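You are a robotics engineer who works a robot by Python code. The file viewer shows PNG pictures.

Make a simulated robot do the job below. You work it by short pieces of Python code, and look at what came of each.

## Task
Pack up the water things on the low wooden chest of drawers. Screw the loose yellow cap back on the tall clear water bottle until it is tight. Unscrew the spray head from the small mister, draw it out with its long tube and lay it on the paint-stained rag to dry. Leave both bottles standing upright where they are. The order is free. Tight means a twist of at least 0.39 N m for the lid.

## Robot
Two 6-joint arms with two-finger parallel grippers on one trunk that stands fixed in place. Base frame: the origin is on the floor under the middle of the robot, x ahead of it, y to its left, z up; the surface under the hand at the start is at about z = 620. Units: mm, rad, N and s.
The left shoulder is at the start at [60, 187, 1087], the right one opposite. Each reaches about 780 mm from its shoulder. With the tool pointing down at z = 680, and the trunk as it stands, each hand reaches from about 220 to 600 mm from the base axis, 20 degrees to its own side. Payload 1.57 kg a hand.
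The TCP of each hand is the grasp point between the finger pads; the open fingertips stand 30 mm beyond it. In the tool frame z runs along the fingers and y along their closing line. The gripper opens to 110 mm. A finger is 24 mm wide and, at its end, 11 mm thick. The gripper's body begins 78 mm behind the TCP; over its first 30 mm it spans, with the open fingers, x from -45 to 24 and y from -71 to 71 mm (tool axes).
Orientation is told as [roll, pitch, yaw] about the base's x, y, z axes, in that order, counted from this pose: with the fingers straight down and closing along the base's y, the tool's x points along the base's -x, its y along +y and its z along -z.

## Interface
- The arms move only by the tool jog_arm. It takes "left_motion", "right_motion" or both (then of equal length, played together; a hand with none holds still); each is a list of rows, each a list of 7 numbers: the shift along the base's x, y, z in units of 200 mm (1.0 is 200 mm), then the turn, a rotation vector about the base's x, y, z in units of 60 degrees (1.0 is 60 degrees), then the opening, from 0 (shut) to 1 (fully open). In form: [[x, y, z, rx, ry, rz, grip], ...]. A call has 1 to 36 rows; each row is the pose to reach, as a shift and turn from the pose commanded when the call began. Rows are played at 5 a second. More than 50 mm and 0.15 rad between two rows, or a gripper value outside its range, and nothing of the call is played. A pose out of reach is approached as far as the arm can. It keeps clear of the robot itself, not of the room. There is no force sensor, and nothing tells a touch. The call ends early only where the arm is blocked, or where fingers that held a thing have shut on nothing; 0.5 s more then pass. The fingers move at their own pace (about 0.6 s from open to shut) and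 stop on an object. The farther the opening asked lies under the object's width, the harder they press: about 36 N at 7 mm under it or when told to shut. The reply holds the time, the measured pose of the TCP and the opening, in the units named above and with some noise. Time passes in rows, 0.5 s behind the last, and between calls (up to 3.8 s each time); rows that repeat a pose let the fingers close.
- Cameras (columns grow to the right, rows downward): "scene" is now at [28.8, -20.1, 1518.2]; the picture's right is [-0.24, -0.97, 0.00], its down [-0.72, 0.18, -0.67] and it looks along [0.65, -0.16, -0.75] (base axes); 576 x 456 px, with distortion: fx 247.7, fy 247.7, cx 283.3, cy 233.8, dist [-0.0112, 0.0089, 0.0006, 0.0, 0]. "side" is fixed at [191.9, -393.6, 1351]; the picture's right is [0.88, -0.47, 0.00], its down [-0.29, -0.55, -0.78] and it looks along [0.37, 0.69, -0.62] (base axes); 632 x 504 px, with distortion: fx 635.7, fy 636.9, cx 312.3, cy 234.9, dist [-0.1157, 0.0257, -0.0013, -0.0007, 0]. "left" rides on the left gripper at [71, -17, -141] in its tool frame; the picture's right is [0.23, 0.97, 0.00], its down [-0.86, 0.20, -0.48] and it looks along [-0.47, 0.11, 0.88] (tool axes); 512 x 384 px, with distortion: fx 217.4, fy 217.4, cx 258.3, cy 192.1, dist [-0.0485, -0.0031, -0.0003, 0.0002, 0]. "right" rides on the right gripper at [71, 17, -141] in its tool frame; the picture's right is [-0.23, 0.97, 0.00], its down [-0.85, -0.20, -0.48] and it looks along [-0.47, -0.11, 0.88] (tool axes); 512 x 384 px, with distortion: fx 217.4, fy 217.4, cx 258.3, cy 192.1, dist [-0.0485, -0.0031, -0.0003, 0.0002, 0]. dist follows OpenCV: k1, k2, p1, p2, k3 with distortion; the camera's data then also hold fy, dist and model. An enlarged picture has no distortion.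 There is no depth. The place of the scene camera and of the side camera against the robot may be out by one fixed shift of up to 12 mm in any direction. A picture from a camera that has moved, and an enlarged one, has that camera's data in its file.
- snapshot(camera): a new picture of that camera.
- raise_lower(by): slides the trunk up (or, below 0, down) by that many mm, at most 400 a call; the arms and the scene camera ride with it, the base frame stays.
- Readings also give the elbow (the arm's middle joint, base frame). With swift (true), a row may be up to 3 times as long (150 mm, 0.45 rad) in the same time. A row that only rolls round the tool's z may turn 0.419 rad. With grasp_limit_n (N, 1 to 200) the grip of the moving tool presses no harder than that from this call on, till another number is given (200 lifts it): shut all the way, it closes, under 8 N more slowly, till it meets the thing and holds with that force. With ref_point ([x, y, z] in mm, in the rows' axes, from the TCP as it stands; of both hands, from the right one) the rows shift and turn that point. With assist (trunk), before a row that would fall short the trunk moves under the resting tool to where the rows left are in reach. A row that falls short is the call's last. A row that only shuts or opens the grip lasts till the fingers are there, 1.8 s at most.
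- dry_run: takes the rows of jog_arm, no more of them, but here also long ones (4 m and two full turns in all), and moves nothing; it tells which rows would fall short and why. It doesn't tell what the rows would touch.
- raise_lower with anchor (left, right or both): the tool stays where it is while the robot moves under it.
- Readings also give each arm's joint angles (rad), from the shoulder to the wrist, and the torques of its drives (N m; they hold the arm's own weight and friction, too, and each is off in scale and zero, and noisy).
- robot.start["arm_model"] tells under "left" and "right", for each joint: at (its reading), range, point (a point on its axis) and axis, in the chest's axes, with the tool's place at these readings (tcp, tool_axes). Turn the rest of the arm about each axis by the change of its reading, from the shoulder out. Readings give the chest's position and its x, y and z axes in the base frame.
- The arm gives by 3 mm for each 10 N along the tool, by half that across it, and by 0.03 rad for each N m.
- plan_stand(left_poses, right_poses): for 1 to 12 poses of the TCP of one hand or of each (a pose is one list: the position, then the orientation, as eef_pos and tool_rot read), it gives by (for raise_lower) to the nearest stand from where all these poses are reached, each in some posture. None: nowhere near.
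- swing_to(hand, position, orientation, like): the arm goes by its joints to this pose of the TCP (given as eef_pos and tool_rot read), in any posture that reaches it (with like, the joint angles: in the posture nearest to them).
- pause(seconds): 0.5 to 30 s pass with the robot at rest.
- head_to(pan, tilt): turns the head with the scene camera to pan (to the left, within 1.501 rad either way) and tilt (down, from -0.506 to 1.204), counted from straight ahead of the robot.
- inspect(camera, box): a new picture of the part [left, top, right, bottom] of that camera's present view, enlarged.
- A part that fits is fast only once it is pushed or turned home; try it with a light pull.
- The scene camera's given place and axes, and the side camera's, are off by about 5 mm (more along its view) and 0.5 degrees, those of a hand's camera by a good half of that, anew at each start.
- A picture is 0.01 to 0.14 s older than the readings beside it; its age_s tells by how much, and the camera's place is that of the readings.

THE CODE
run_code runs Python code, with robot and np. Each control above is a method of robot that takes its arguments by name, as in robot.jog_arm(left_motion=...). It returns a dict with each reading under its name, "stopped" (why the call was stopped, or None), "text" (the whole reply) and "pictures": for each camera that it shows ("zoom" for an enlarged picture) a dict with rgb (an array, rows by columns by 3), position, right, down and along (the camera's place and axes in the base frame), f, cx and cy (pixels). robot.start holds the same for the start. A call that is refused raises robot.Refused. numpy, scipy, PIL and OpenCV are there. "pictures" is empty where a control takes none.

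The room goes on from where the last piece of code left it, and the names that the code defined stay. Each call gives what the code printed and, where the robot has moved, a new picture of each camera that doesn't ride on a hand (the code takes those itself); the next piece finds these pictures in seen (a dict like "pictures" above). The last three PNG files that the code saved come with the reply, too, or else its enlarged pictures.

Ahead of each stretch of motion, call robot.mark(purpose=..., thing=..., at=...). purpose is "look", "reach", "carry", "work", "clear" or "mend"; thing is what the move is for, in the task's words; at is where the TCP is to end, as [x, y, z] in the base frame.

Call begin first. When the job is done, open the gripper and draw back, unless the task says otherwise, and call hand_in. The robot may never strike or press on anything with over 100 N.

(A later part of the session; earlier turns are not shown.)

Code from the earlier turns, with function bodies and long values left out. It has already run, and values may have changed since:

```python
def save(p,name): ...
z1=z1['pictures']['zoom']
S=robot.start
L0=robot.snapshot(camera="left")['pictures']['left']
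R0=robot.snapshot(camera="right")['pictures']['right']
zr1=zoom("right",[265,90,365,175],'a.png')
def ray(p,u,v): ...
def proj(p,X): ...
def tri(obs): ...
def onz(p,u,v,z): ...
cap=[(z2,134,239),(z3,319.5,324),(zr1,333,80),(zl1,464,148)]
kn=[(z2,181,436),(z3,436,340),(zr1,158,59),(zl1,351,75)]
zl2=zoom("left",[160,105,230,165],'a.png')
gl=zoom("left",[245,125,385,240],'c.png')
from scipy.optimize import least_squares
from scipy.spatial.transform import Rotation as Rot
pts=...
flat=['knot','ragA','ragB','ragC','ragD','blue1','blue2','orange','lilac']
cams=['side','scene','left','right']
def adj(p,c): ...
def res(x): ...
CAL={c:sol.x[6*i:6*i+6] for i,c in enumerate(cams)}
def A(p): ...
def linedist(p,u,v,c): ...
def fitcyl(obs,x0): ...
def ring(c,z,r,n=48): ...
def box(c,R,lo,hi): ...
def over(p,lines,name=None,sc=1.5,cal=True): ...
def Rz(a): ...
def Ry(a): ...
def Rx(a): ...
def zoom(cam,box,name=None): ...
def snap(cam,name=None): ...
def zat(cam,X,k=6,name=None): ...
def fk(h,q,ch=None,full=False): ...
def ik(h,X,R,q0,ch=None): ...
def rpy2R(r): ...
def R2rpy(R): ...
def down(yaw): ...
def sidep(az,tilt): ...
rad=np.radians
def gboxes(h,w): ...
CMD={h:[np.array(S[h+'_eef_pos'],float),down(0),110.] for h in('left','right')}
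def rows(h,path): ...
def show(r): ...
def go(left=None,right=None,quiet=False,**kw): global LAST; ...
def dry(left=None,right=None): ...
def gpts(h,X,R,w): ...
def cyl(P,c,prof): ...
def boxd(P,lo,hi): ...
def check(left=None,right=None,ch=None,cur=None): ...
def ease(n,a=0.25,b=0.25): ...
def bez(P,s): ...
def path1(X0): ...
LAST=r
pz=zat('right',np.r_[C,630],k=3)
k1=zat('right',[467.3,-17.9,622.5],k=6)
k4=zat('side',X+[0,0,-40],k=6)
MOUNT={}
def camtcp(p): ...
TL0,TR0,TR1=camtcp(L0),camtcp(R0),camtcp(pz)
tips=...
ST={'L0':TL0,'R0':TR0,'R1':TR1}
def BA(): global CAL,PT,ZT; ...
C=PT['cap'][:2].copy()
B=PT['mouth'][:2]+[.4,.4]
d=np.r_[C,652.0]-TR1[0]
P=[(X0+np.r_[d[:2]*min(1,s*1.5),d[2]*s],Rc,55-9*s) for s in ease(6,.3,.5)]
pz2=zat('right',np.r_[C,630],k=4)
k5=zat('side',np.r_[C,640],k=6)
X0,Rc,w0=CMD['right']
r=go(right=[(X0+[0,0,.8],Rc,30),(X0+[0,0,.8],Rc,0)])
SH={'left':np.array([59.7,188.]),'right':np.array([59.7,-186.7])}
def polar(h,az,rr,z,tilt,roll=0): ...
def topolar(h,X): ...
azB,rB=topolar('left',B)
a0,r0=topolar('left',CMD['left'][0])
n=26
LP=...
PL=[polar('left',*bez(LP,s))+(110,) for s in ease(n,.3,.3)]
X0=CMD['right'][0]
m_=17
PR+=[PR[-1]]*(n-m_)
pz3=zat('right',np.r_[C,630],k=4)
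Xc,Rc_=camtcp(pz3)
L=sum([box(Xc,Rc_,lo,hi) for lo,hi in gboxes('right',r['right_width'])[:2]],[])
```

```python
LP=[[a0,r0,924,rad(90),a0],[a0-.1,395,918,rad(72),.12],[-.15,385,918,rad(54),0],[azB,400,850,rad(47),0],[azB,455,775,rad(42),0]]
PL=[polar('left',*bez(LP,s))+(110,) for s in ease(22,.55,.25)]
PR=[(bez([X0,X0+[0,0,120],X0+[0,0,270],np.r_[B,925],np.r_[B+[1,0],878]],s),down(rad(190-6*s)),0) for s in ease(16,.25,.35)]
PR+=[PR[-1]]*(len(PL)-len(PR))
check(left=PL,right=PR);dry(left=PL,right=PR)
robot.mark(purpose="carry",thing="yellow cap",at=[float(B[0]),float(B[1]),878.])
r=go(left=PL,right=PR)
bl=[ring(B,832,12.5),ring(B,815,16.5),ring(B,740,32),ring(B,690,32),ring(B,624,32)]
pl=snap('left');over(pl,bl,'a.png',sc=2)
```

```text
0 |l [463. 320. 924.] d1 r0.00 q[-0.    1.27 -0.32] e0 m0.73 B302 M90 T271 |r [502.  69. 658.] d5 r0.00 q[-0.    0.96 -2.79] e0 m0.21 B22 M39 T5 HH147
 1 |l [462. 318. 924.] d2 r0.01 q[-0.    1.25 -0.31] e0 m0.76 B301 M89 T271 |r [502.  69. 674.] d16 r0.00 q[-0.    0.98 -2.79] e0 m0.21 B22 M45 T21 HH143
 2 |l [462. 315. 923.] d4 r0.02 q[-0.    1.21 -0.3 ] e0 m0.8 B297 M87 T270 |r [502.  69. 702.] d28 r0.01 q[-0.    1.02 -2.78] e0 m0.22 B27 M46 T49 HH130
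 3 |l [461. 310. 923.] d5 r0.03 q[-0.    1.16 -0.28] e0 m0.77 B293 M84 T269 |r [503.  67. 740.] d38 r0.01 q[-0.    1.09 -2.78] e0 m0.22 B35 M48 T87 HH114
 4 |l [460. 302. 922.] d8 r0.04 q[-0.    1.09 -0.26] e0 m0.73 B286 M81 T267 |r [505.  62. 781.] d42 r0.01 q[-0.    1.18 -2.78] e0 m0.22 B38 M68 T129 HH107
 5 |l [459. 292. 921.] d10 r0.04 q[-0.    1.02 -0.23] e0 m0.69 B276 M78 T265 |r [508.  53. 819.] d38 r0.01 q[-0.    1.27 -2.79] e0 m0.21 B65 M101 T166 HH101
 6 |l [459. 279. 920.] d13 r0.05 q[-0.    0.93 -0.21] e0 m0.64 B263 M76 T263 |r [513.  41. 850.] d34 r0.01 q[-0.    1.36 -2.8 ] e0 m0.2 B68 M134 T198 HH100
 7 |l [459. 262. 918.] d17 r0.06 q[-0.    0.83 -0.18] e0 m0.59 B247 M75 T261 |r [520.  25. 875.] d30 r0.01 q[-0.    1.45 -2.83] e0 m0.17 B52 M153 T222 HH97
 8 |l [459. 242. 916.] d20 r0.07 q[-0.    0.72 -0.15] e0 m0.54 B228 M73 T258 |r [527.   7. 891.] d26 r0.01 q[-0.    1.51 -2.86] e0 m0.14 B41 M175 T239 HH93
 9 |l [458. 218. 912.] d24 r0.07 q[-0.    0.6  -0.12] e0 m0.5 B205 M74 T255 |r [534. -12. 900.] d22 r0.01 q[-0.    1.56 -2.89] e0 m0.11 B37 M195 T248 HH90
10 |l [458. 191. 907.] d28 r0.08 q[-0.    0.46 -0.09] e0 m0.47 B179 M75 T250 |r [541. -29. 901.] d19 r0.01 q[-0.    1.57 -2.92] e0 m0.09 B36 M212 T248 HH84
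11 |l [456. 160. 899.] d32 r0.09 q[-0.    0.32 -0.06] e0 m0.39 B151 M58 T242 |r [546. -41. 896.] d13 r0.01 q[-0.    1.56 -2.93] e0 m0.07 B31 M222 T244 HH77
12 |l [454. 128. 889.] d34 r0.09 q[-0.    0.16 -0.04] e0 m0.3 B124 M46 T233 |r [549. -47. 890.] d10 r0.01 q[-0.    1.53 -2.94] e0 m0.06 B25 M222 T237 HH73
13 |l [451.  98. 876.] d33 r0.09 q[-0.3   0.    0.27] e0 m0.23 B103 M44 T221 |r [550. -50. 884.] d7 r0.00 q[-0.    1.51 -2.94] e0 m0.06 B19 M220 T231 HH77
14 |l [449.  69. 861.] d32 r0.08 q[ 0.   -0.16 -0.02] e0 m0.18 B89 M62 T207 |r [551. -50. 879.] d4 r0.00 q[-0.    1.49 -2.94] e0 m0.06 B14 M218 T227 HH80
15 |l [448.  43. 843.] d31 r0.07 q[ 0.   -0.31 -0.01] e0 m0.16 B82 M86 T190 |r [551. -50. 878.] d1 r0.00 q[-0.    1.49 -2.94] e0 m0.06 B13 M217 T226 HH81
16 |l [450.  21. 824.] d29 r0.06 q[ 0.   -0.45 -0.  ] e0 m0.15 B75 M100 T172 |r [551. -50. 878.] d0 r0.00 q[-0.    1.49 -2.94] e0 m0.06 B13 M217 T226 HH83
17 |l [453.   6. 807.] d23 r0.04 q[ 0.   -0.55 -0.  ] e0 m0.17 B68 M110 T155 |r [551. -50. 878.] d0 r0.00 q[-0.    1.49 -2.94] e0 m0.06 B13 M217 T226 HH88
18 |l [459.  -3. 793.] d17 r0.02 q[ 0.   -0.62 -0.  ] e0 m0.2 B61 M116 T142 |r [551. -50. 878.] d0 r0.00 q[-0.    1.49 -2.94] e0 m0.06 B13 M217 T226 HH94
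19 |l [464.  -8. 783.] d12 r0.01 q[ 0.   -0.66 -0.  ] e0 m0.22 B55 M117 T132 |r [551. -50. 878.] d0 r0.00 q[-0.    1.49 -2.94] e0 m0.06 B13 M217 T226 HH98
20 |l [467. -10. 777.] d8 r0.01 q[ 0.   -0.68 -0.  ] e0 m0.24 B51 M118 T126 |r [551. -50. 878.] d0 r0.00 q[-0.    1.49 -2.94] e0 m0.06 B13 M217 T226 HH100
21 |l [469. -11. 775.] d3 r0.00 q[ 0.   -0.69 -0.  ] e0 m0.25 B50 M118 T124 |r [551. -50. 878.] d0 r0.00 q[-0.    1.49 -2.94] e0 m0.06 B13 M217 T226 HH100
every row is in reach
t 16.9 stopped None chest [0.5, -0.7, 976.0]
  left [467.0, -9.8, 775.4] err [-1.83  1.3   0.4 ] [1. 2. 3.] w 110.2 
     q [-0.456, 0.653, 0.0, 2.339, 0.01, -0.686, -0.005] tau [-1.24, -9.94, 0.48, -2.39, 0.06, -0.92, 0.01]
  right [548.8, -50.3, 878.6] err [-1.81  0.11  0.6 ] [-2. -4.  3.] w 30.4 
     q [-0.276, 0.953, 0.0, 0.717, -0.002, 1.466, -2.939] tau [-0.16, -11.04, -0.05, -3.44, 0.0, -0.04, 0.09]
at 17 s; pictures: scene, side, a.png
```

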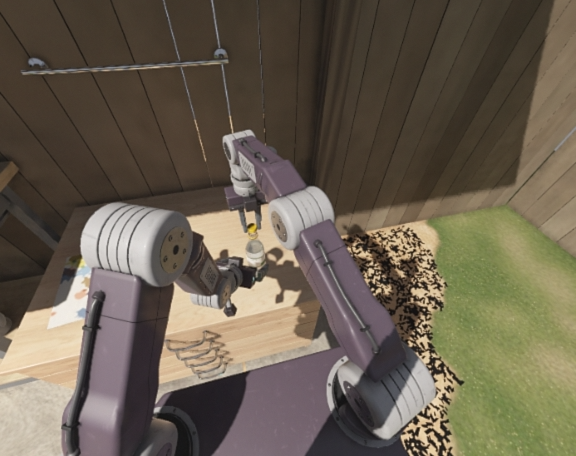

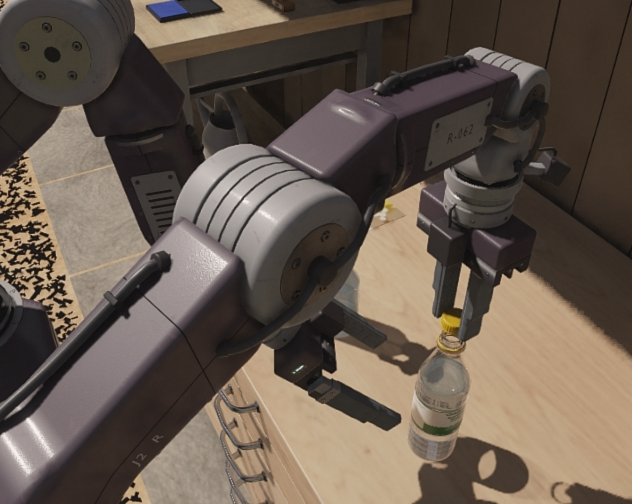

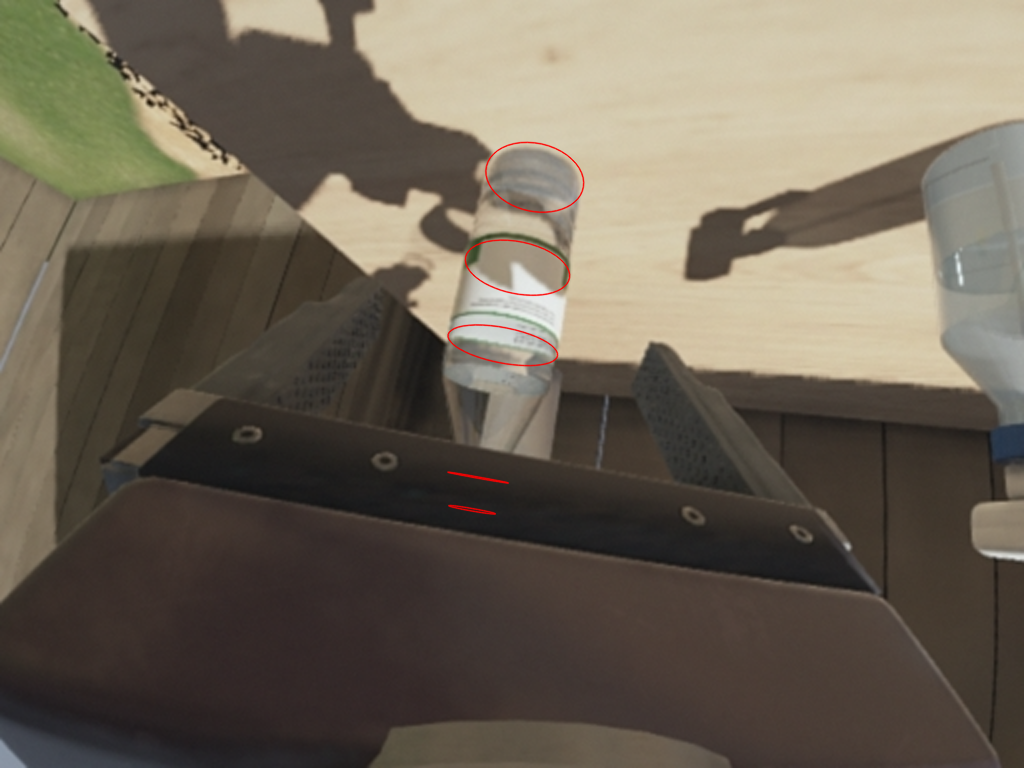

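```python
LP=[[azB,455,775,rad(42),0],[azB,495,738,rad(38),0],[azB,rB-7,720,rad(33),0]]
PL=[polar('left',*bez(LP,s))+(110-22*s*s,) for s in ease(8,.3,.5)]
robot.mark(purpose="reach",thing="tall clear water bottle",at=[float(v) for v in PL[-1][0]])
r=go(left=PL)
pl=zat('left',np.r_[B,705],k=2);Xc,Rc_=camtcp(pl);print(Xc,(np.r_[B,Xc[2]]-Xc)@Rc_)
L=sum([box(Xc,Rc_,lo,hi) for lo,hi in gboxes('left',r['left_width'])[:2]],[])
over(pl,bl+L,'a.png',sc=2);
```

```text
t 18.9 stopped None chest [0.7, -0.8, 976.0]
  left [542.1, -46.1, 720.0] err [-1.21  1.24  0.  ] [1. 2. 7.] w 88.9 
     q [-0.457, 1.023, 0.0, 1.974, 0.01, -0.85, -0.002] tau [-0.38, -12.45, 0.58, -2.73, -0.09, -0.89, 0.03]
  right [548.9, -50.4, 878.7] err [-1.71  0.01  0.7 ] [-2. -4.  3.] w 30.4 
     q [-0.276, 0.951, 0.0, 0.721, -0.003, 1.466, -2.939] tau [-0.16, -10.91, -0.07, -3.46, -0.01, -0.05, 0.07]
[543.   -45.96 721.14] [-4.28 -1.14  6.62]
at 19 s; pictures: scene, side, a.png
```

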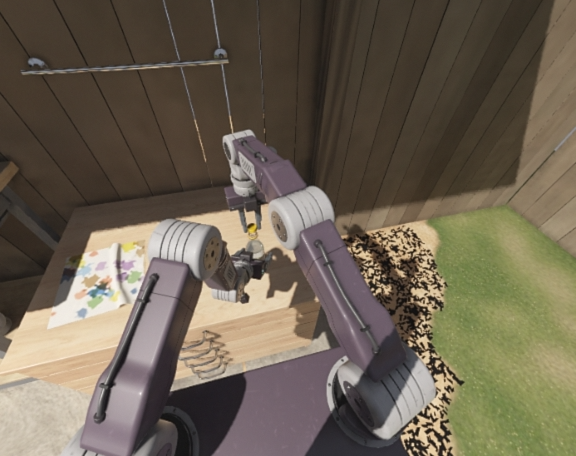

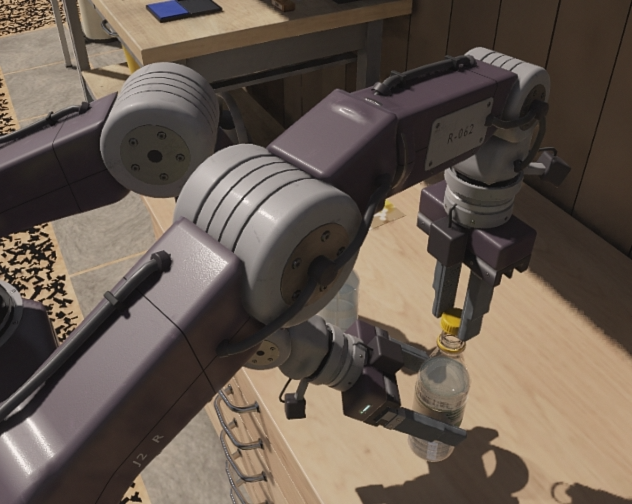

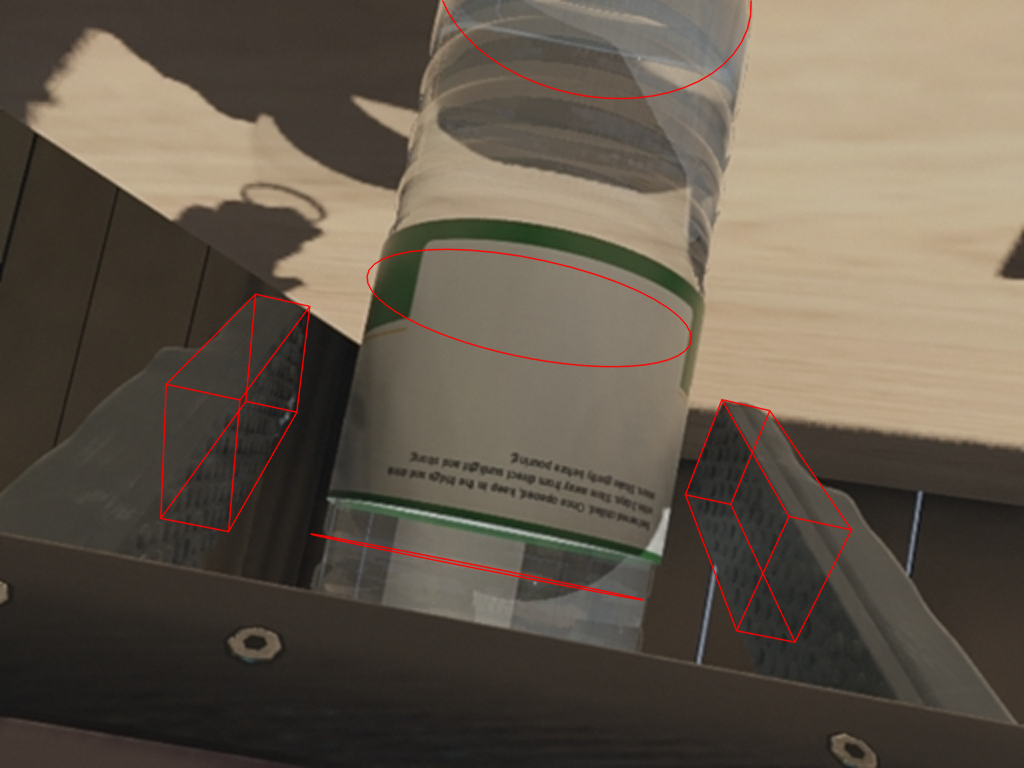

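```python
X,R,_=CMD['left'];X=X+0.4*R[:,1]
r=go(left=[(X+[0,0,.01*(i%2)],R,w) for i,w in enumerate((78,70,65,58,50))])
pr=zat('right',np.r_[B,835],k=4);Xc,Rc_=camtcp(pr);print(Xc)
bl=[ring(B,832,12.5),ring(B,815,16.5)];cl=[ring(Xc,Xc[2]-32,15.3),ring(Xc,Xc[2]-20,15.3)]
ps=zat('side',np.r_[B,838],k=9);pc=zat('scene',np.r_[B,838],k=14)
over(pr,bl+cl,'a.png',sc=2);over(ps,bl+cl,'b.png');over(pc,bl+cl,'c.png');
```

```text
t 20.5 stopped None chest [0.6, -0.8, 976.0]
  left [542.3, -45.8, 720.5] err [-1.19  1.18  0.5 ] [2. 7. 8.] w 60.4 
     q [-0.456, 1.018, 0.0, 1.974, 0.009, -0.841, 0.0] tau [-0.35, -12.54, 0.62, -3.1, -0.05, -1.01, 0.04]
  right [548.9, -50.4, 878.6] err [-1.71  0.01  0.6 ] [-2. -4.  3.] w 30.4 
     q [-0.276, 0.953, 0.0, 0.719, -0.002, 1.466, -2.939] tau [-0.16, -11.23, -0.04, -3.29, -0.02, -0.08, 0.1]
[550.72 -49.52 878.  ]
at 20 s; pictures: scene, side, a.png, b.png, c.png
```

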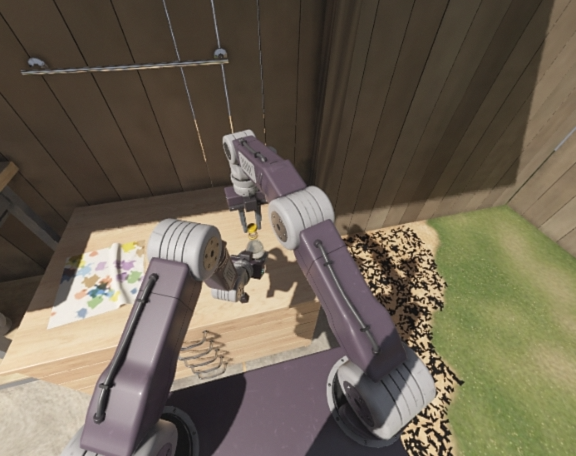

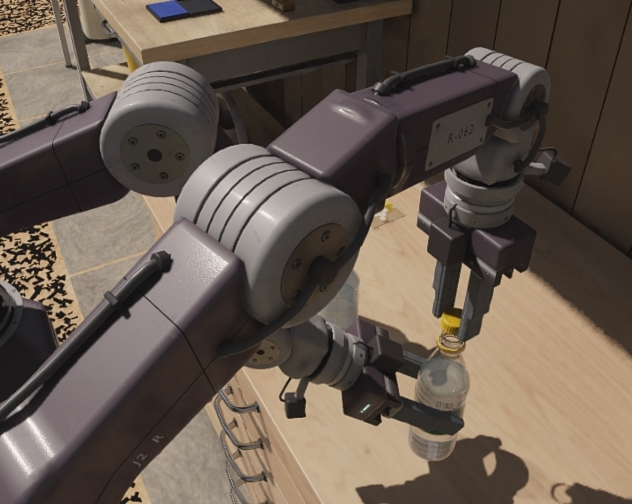

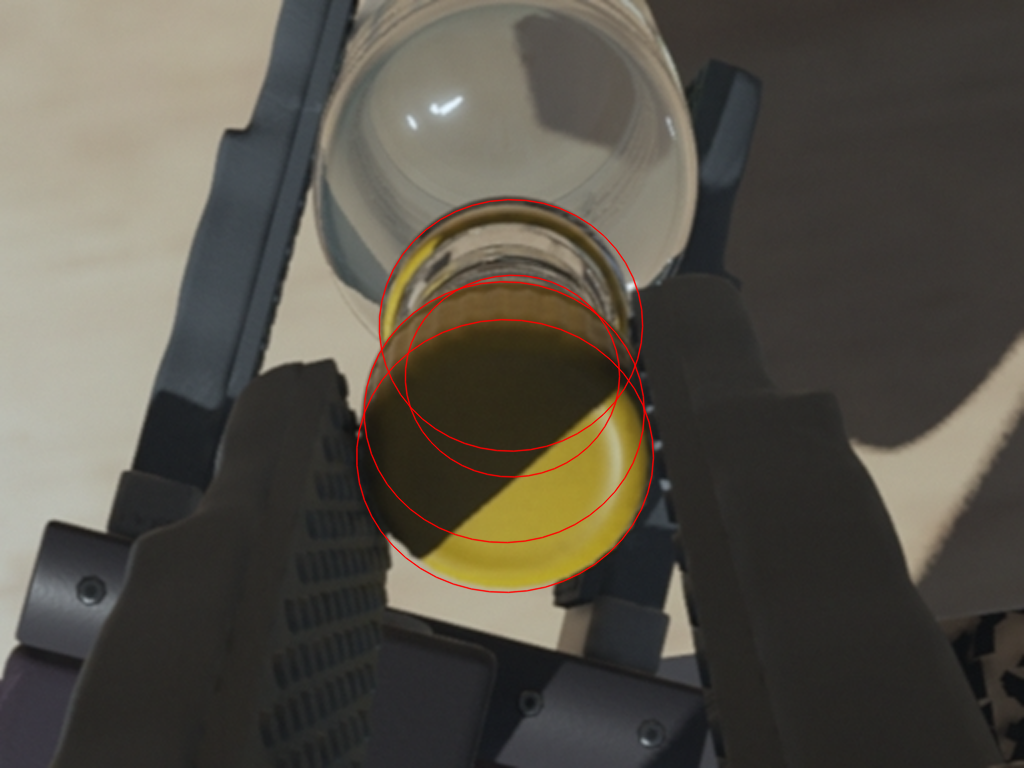

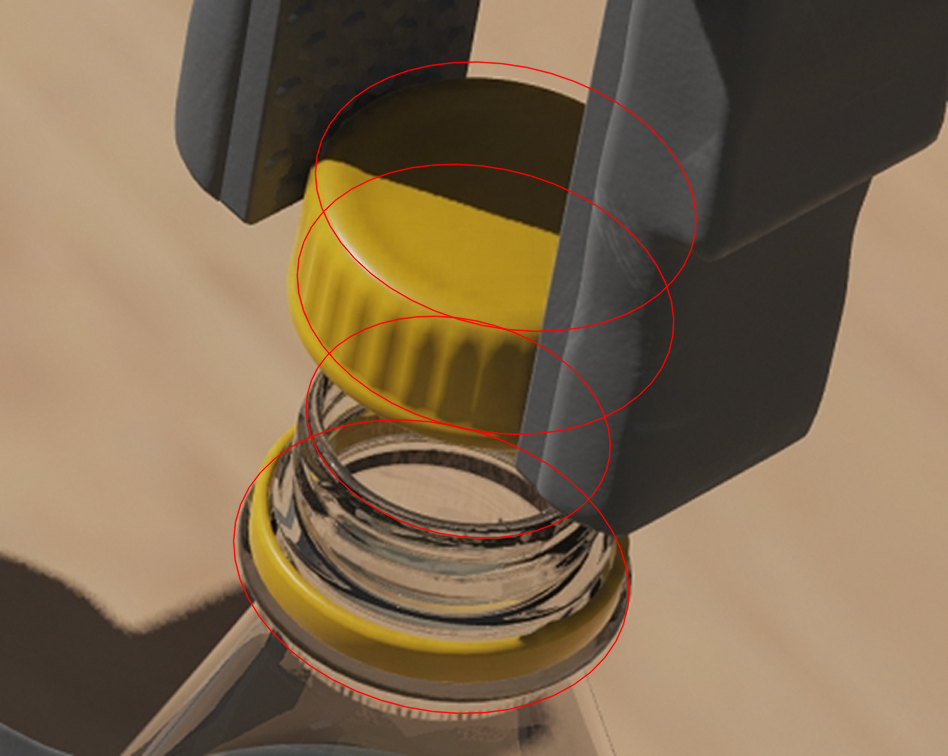

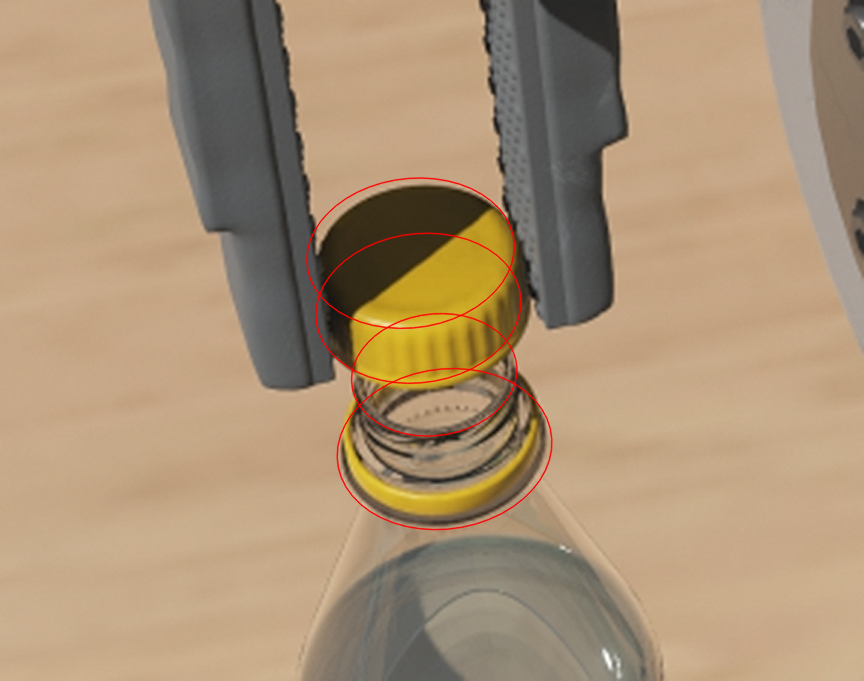

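```python
def fitring(obs,x0,r=None):
    def f(x):
        o=[]
        for p,sc,uv in obs:
            for u,v in uv:
                P=onz(A(p),(u+.5)/sc-.5,(v+.5)/sc-.5,x[2]);o.append(np.linalg.norm(P[:2]-x[:2])-x[3])
        if r: o.append((x[3]-r)*3)
        return o
    s=least_squares(f,x0);return s.x,np.abs(s.fun).max().round(2)
print('capbottom',fitring([(ps,1.5,[(288,275),(300,335),(330,380),(380,418),(440,441),(500,448)]),(pc,1.5,[(330,345),(350,372),(400,390),(450,385),(500,358),(525,320)])],[550,-50,846,15.4],15.4))
fl=[(ps,1.5,[(238,535),(262,610),(330,672),(420,700),(520,695),(600,650),(631,580)]),(pc,1.5,[(342,450),(370,503),(430,523),(500,503),(543,440)])]
print('flange',fitring(fl,[550,-50,816,16.4],16.3),fitring(fl+[(pr,2,[(381,320),(410,245),(510,197),(600,235),(634,290)])],[550,-50,816,16.4]))
print('mouth',fitring([(ps,1.5,[(297,410),(308,455),(345,497),(400,525),(470,536),(540,524)]),(pc,1.5,[(352,375),(370,412),(420,431),(480,417),(512,380)])],[550,-50,832,12.5],12.6))
```

```text
capbottom (array([549.4 , -50.19, 845.64,  15.35]), np.float64(0.43))
flange (array([549.73, -50.34, 815.83,  16.18]), np.float64(0.84)) (array([550.1 , -50.26, 815.2 ,  16.01]), np.float64(0.59))
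mouth (array([548.53, -50.58, 833.26,  12.55]), np.float64(0.89))
at 20 s; pictures: none, as the robot has not moved
```

```python
X0,Rc,_=CMD['right'];X1=np.r_[X0[:2]+[0,-.2],856.]
robot.mark(purpose="carry",thing="yellow cap",at=[float(v) for v in X1])
r=go(right=[(X0+(X1-X0)*s,Rc,0) for s in ease(7,.2,.7)])
pr=zat('right',np.r_[B,825],k=4);Xc,Rc_=camtcp(pr);print(Xc)
bl=[ring(B,815.5,16.2)];cl=[ring(Xc,Xc[2]-32,15.3),ring(Xc,Xc[2]-20,15.3)]
ps=zat('side',np.r_[B,832],k=9);pc=zat('scene',np.r_[B,832],k=14)
over(pr,bl+cl,'a.png',sc=1.5);over(ps,bl,'b.png');over(pc,bl,'c.png');
```

```text
t 22.0 stopped None chest [0.4, -0.8, 976.1]
  left [542.2, -45.7, 720.5] err [-1.29  1.28  0.5 ] [3. 0. 6.] w 59.9 
     q [-0.457, 1.021, 0.0, 1.972, 0.012, -0.846, -0.005] tau [-0.6, -13.57, 0.34, -3.76, -0.09, -1.21, 0.04]
  right [549.7, -50.7, 859.1] err [-0.91 -0.09  3.1 ] [-2. -5.  3.] w 30.4 
     q [-0.276, 0.951, 0.0, 0.805, -0.003, 1.381, -2.937] tau [-0.11, -9.19, -0.06, -2.47, 0.23, 0.3, 0.01]
[551.04 -49.88 858.6 ]
at 22 s; pictures: scene, side, a.png, b.png, c.png
```

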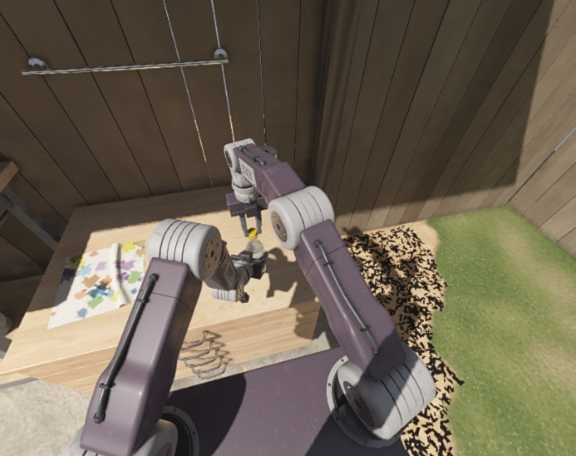

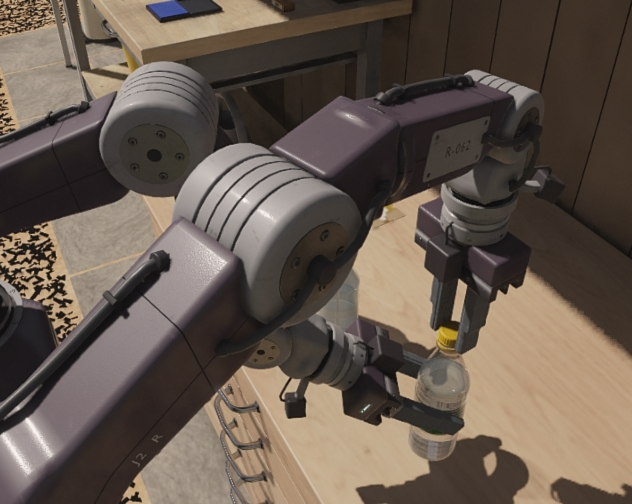

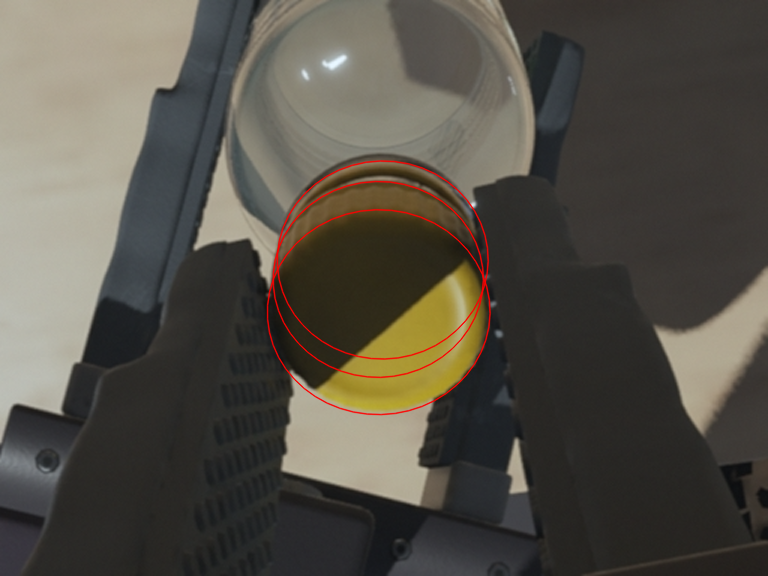

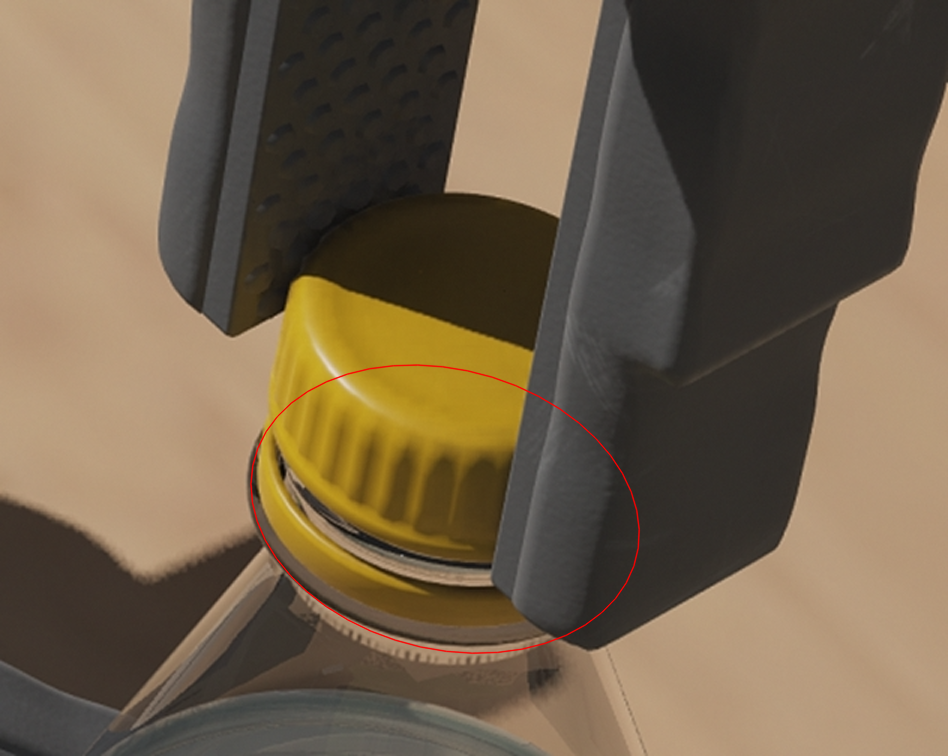

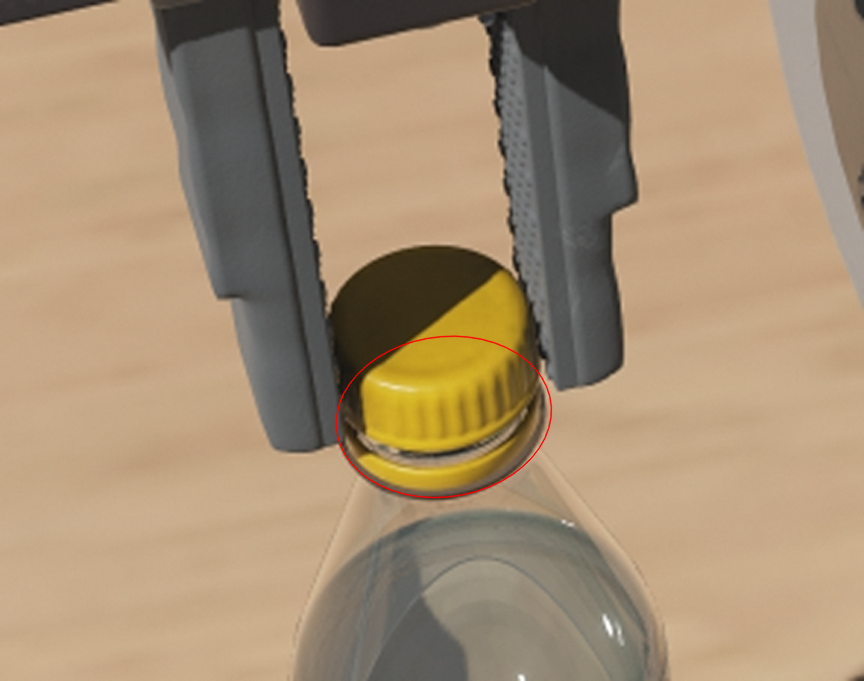

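```python
YAW={'right':rad(184)}
def twist(h,deg,dz,n,a=.2,b=.2):
    X0,Rc,w=CMD[h]
    return [(X0+[0,0,dz*s],Rz(rad(deg)*s)@Rc,w) for s in ease(n,a,b)]
robot.mark(purpose="work",thing="yellow cap",at=[float(B[0]),float(B[1]),854.])
try:
    r=go(right=twist('right',-230,-1.5,16))
except robot.Refused as e:
    print('refused',e)
    r=go(right=twist('right',-230,0,16))
ps=zat('side',np.r_[B,832],k=9);pc=zat('scene',np.r_[B,832],k=14);pl2=zat('left',np.r_[B,705],k=2,name='a.png')
over(ps,bl,'b.png');over(pc,bl,'c.png');
```

```text
t 25.5 stopped None chest [0.8, -0.8, 976.0]
  left [542.2, -45.9, 720.5] err [-1.29  1.08  0.5 ] [ 4. -0.  1.] w 59.9 
     q [-0.457, 1.019, 0.0, 1.974, 0.012, -0.845, -0.007] tau [0.41, -12.88, 0.45, -2.52, 0.29, -0.96, 0.18]
  right [548.8, -50.1, 857.4] err [-1.81  0.51  2.9 ] [-0. -1.  5.] w 30.4 
     q [-0.276, 0.953, 0.0, 0.81, -0.003, 1.375, 1.075] tau [0.6, -11.08, 0.03, -3.42, -0.22, 0.47, 0.1]
at 26 s; pictures: scene, side, a.png, b.png, c.png
```

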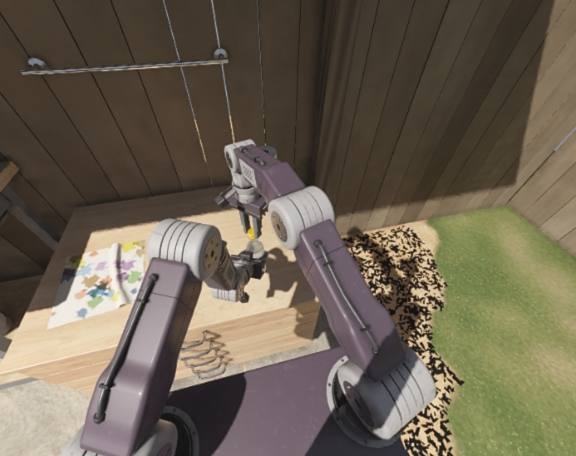

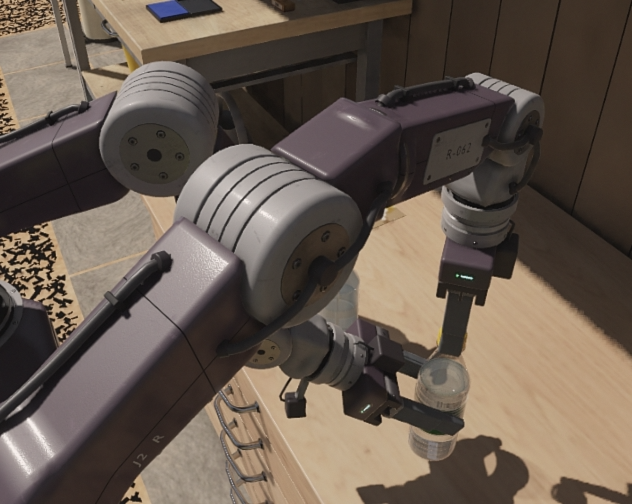

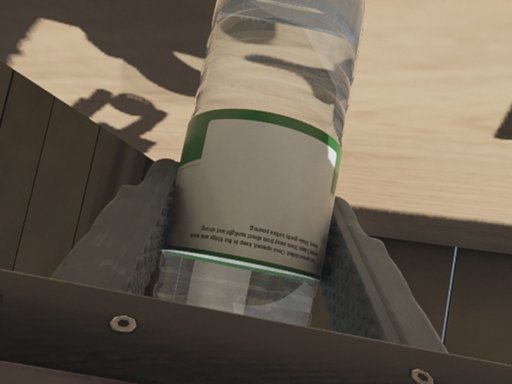

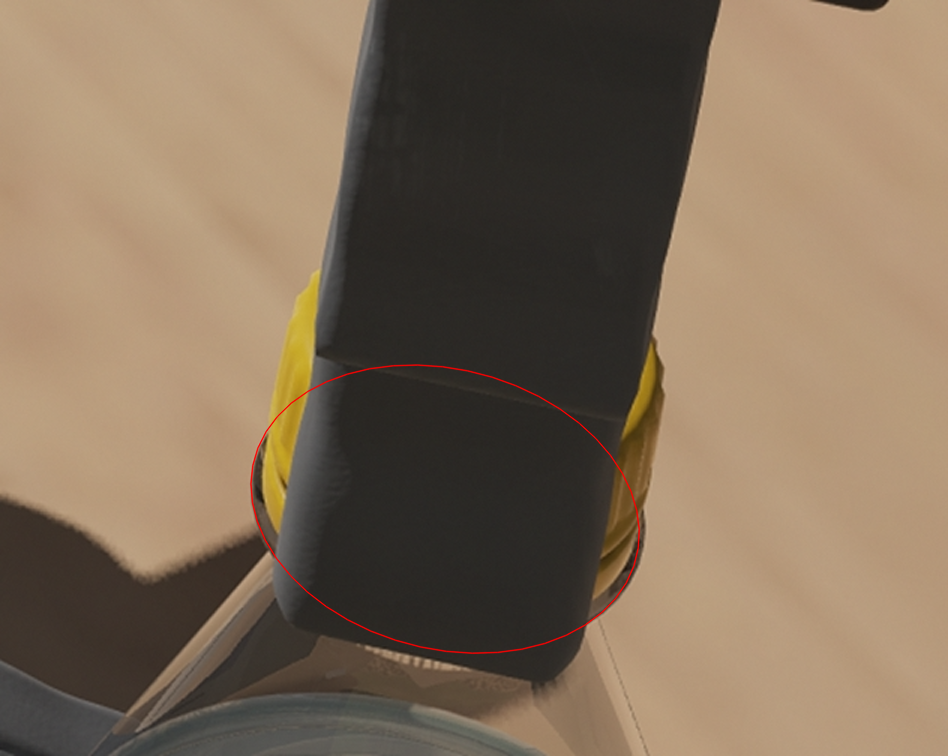

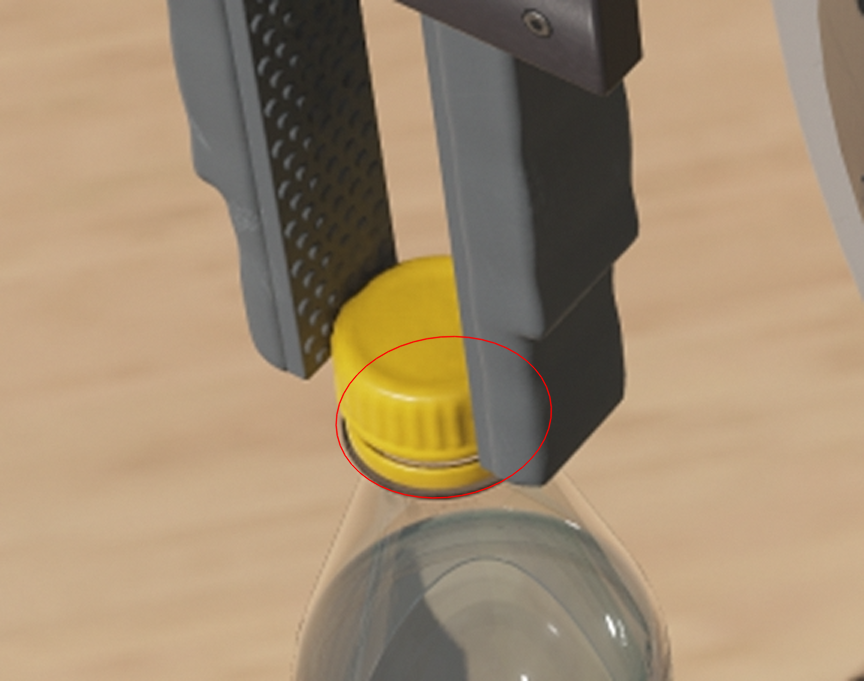

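```python
r=go(right=twist('right',-106,-.5,8,.25,.4))
ps=zat('side',np.r_[B,832],k=9);pc=zat('scene',np.r_[B,832],k=14);pr=zat('right',np.r_[B,828],k=5,name='a.png')
over(ps,[],'b.png');over(pc,[],'c.png');
```

```text
t 27.6 stopped None chest [0.3, -0.7, 976.0]
  left [541.1, -45.8, 720.7] err [-2.39  1.18  0.7 ] [ -3.  -3. -13.] w 59.0 
     q [-0.445, 1.021, 0.0, 1.981, -0.024, -0.86, 0.003] tau [-0.3, -12.92, 0.45, -4.63, 0.81, -1.35, 0.32]
  right [549.6, -50.1, 855.5] err [-1.01  0.51  1.5 ] [-3. -4. 19.] w 30.4 
     q [-0.276, 0.965, 0.0, 0.789, -0.003, 1.384, 2.911] tau [-0.08, -10.28, -0.1, -2.57, 0.72, 0.59, 0.96]
at 28 s; pictures: scene, side, a.png, b.png, c.png
```

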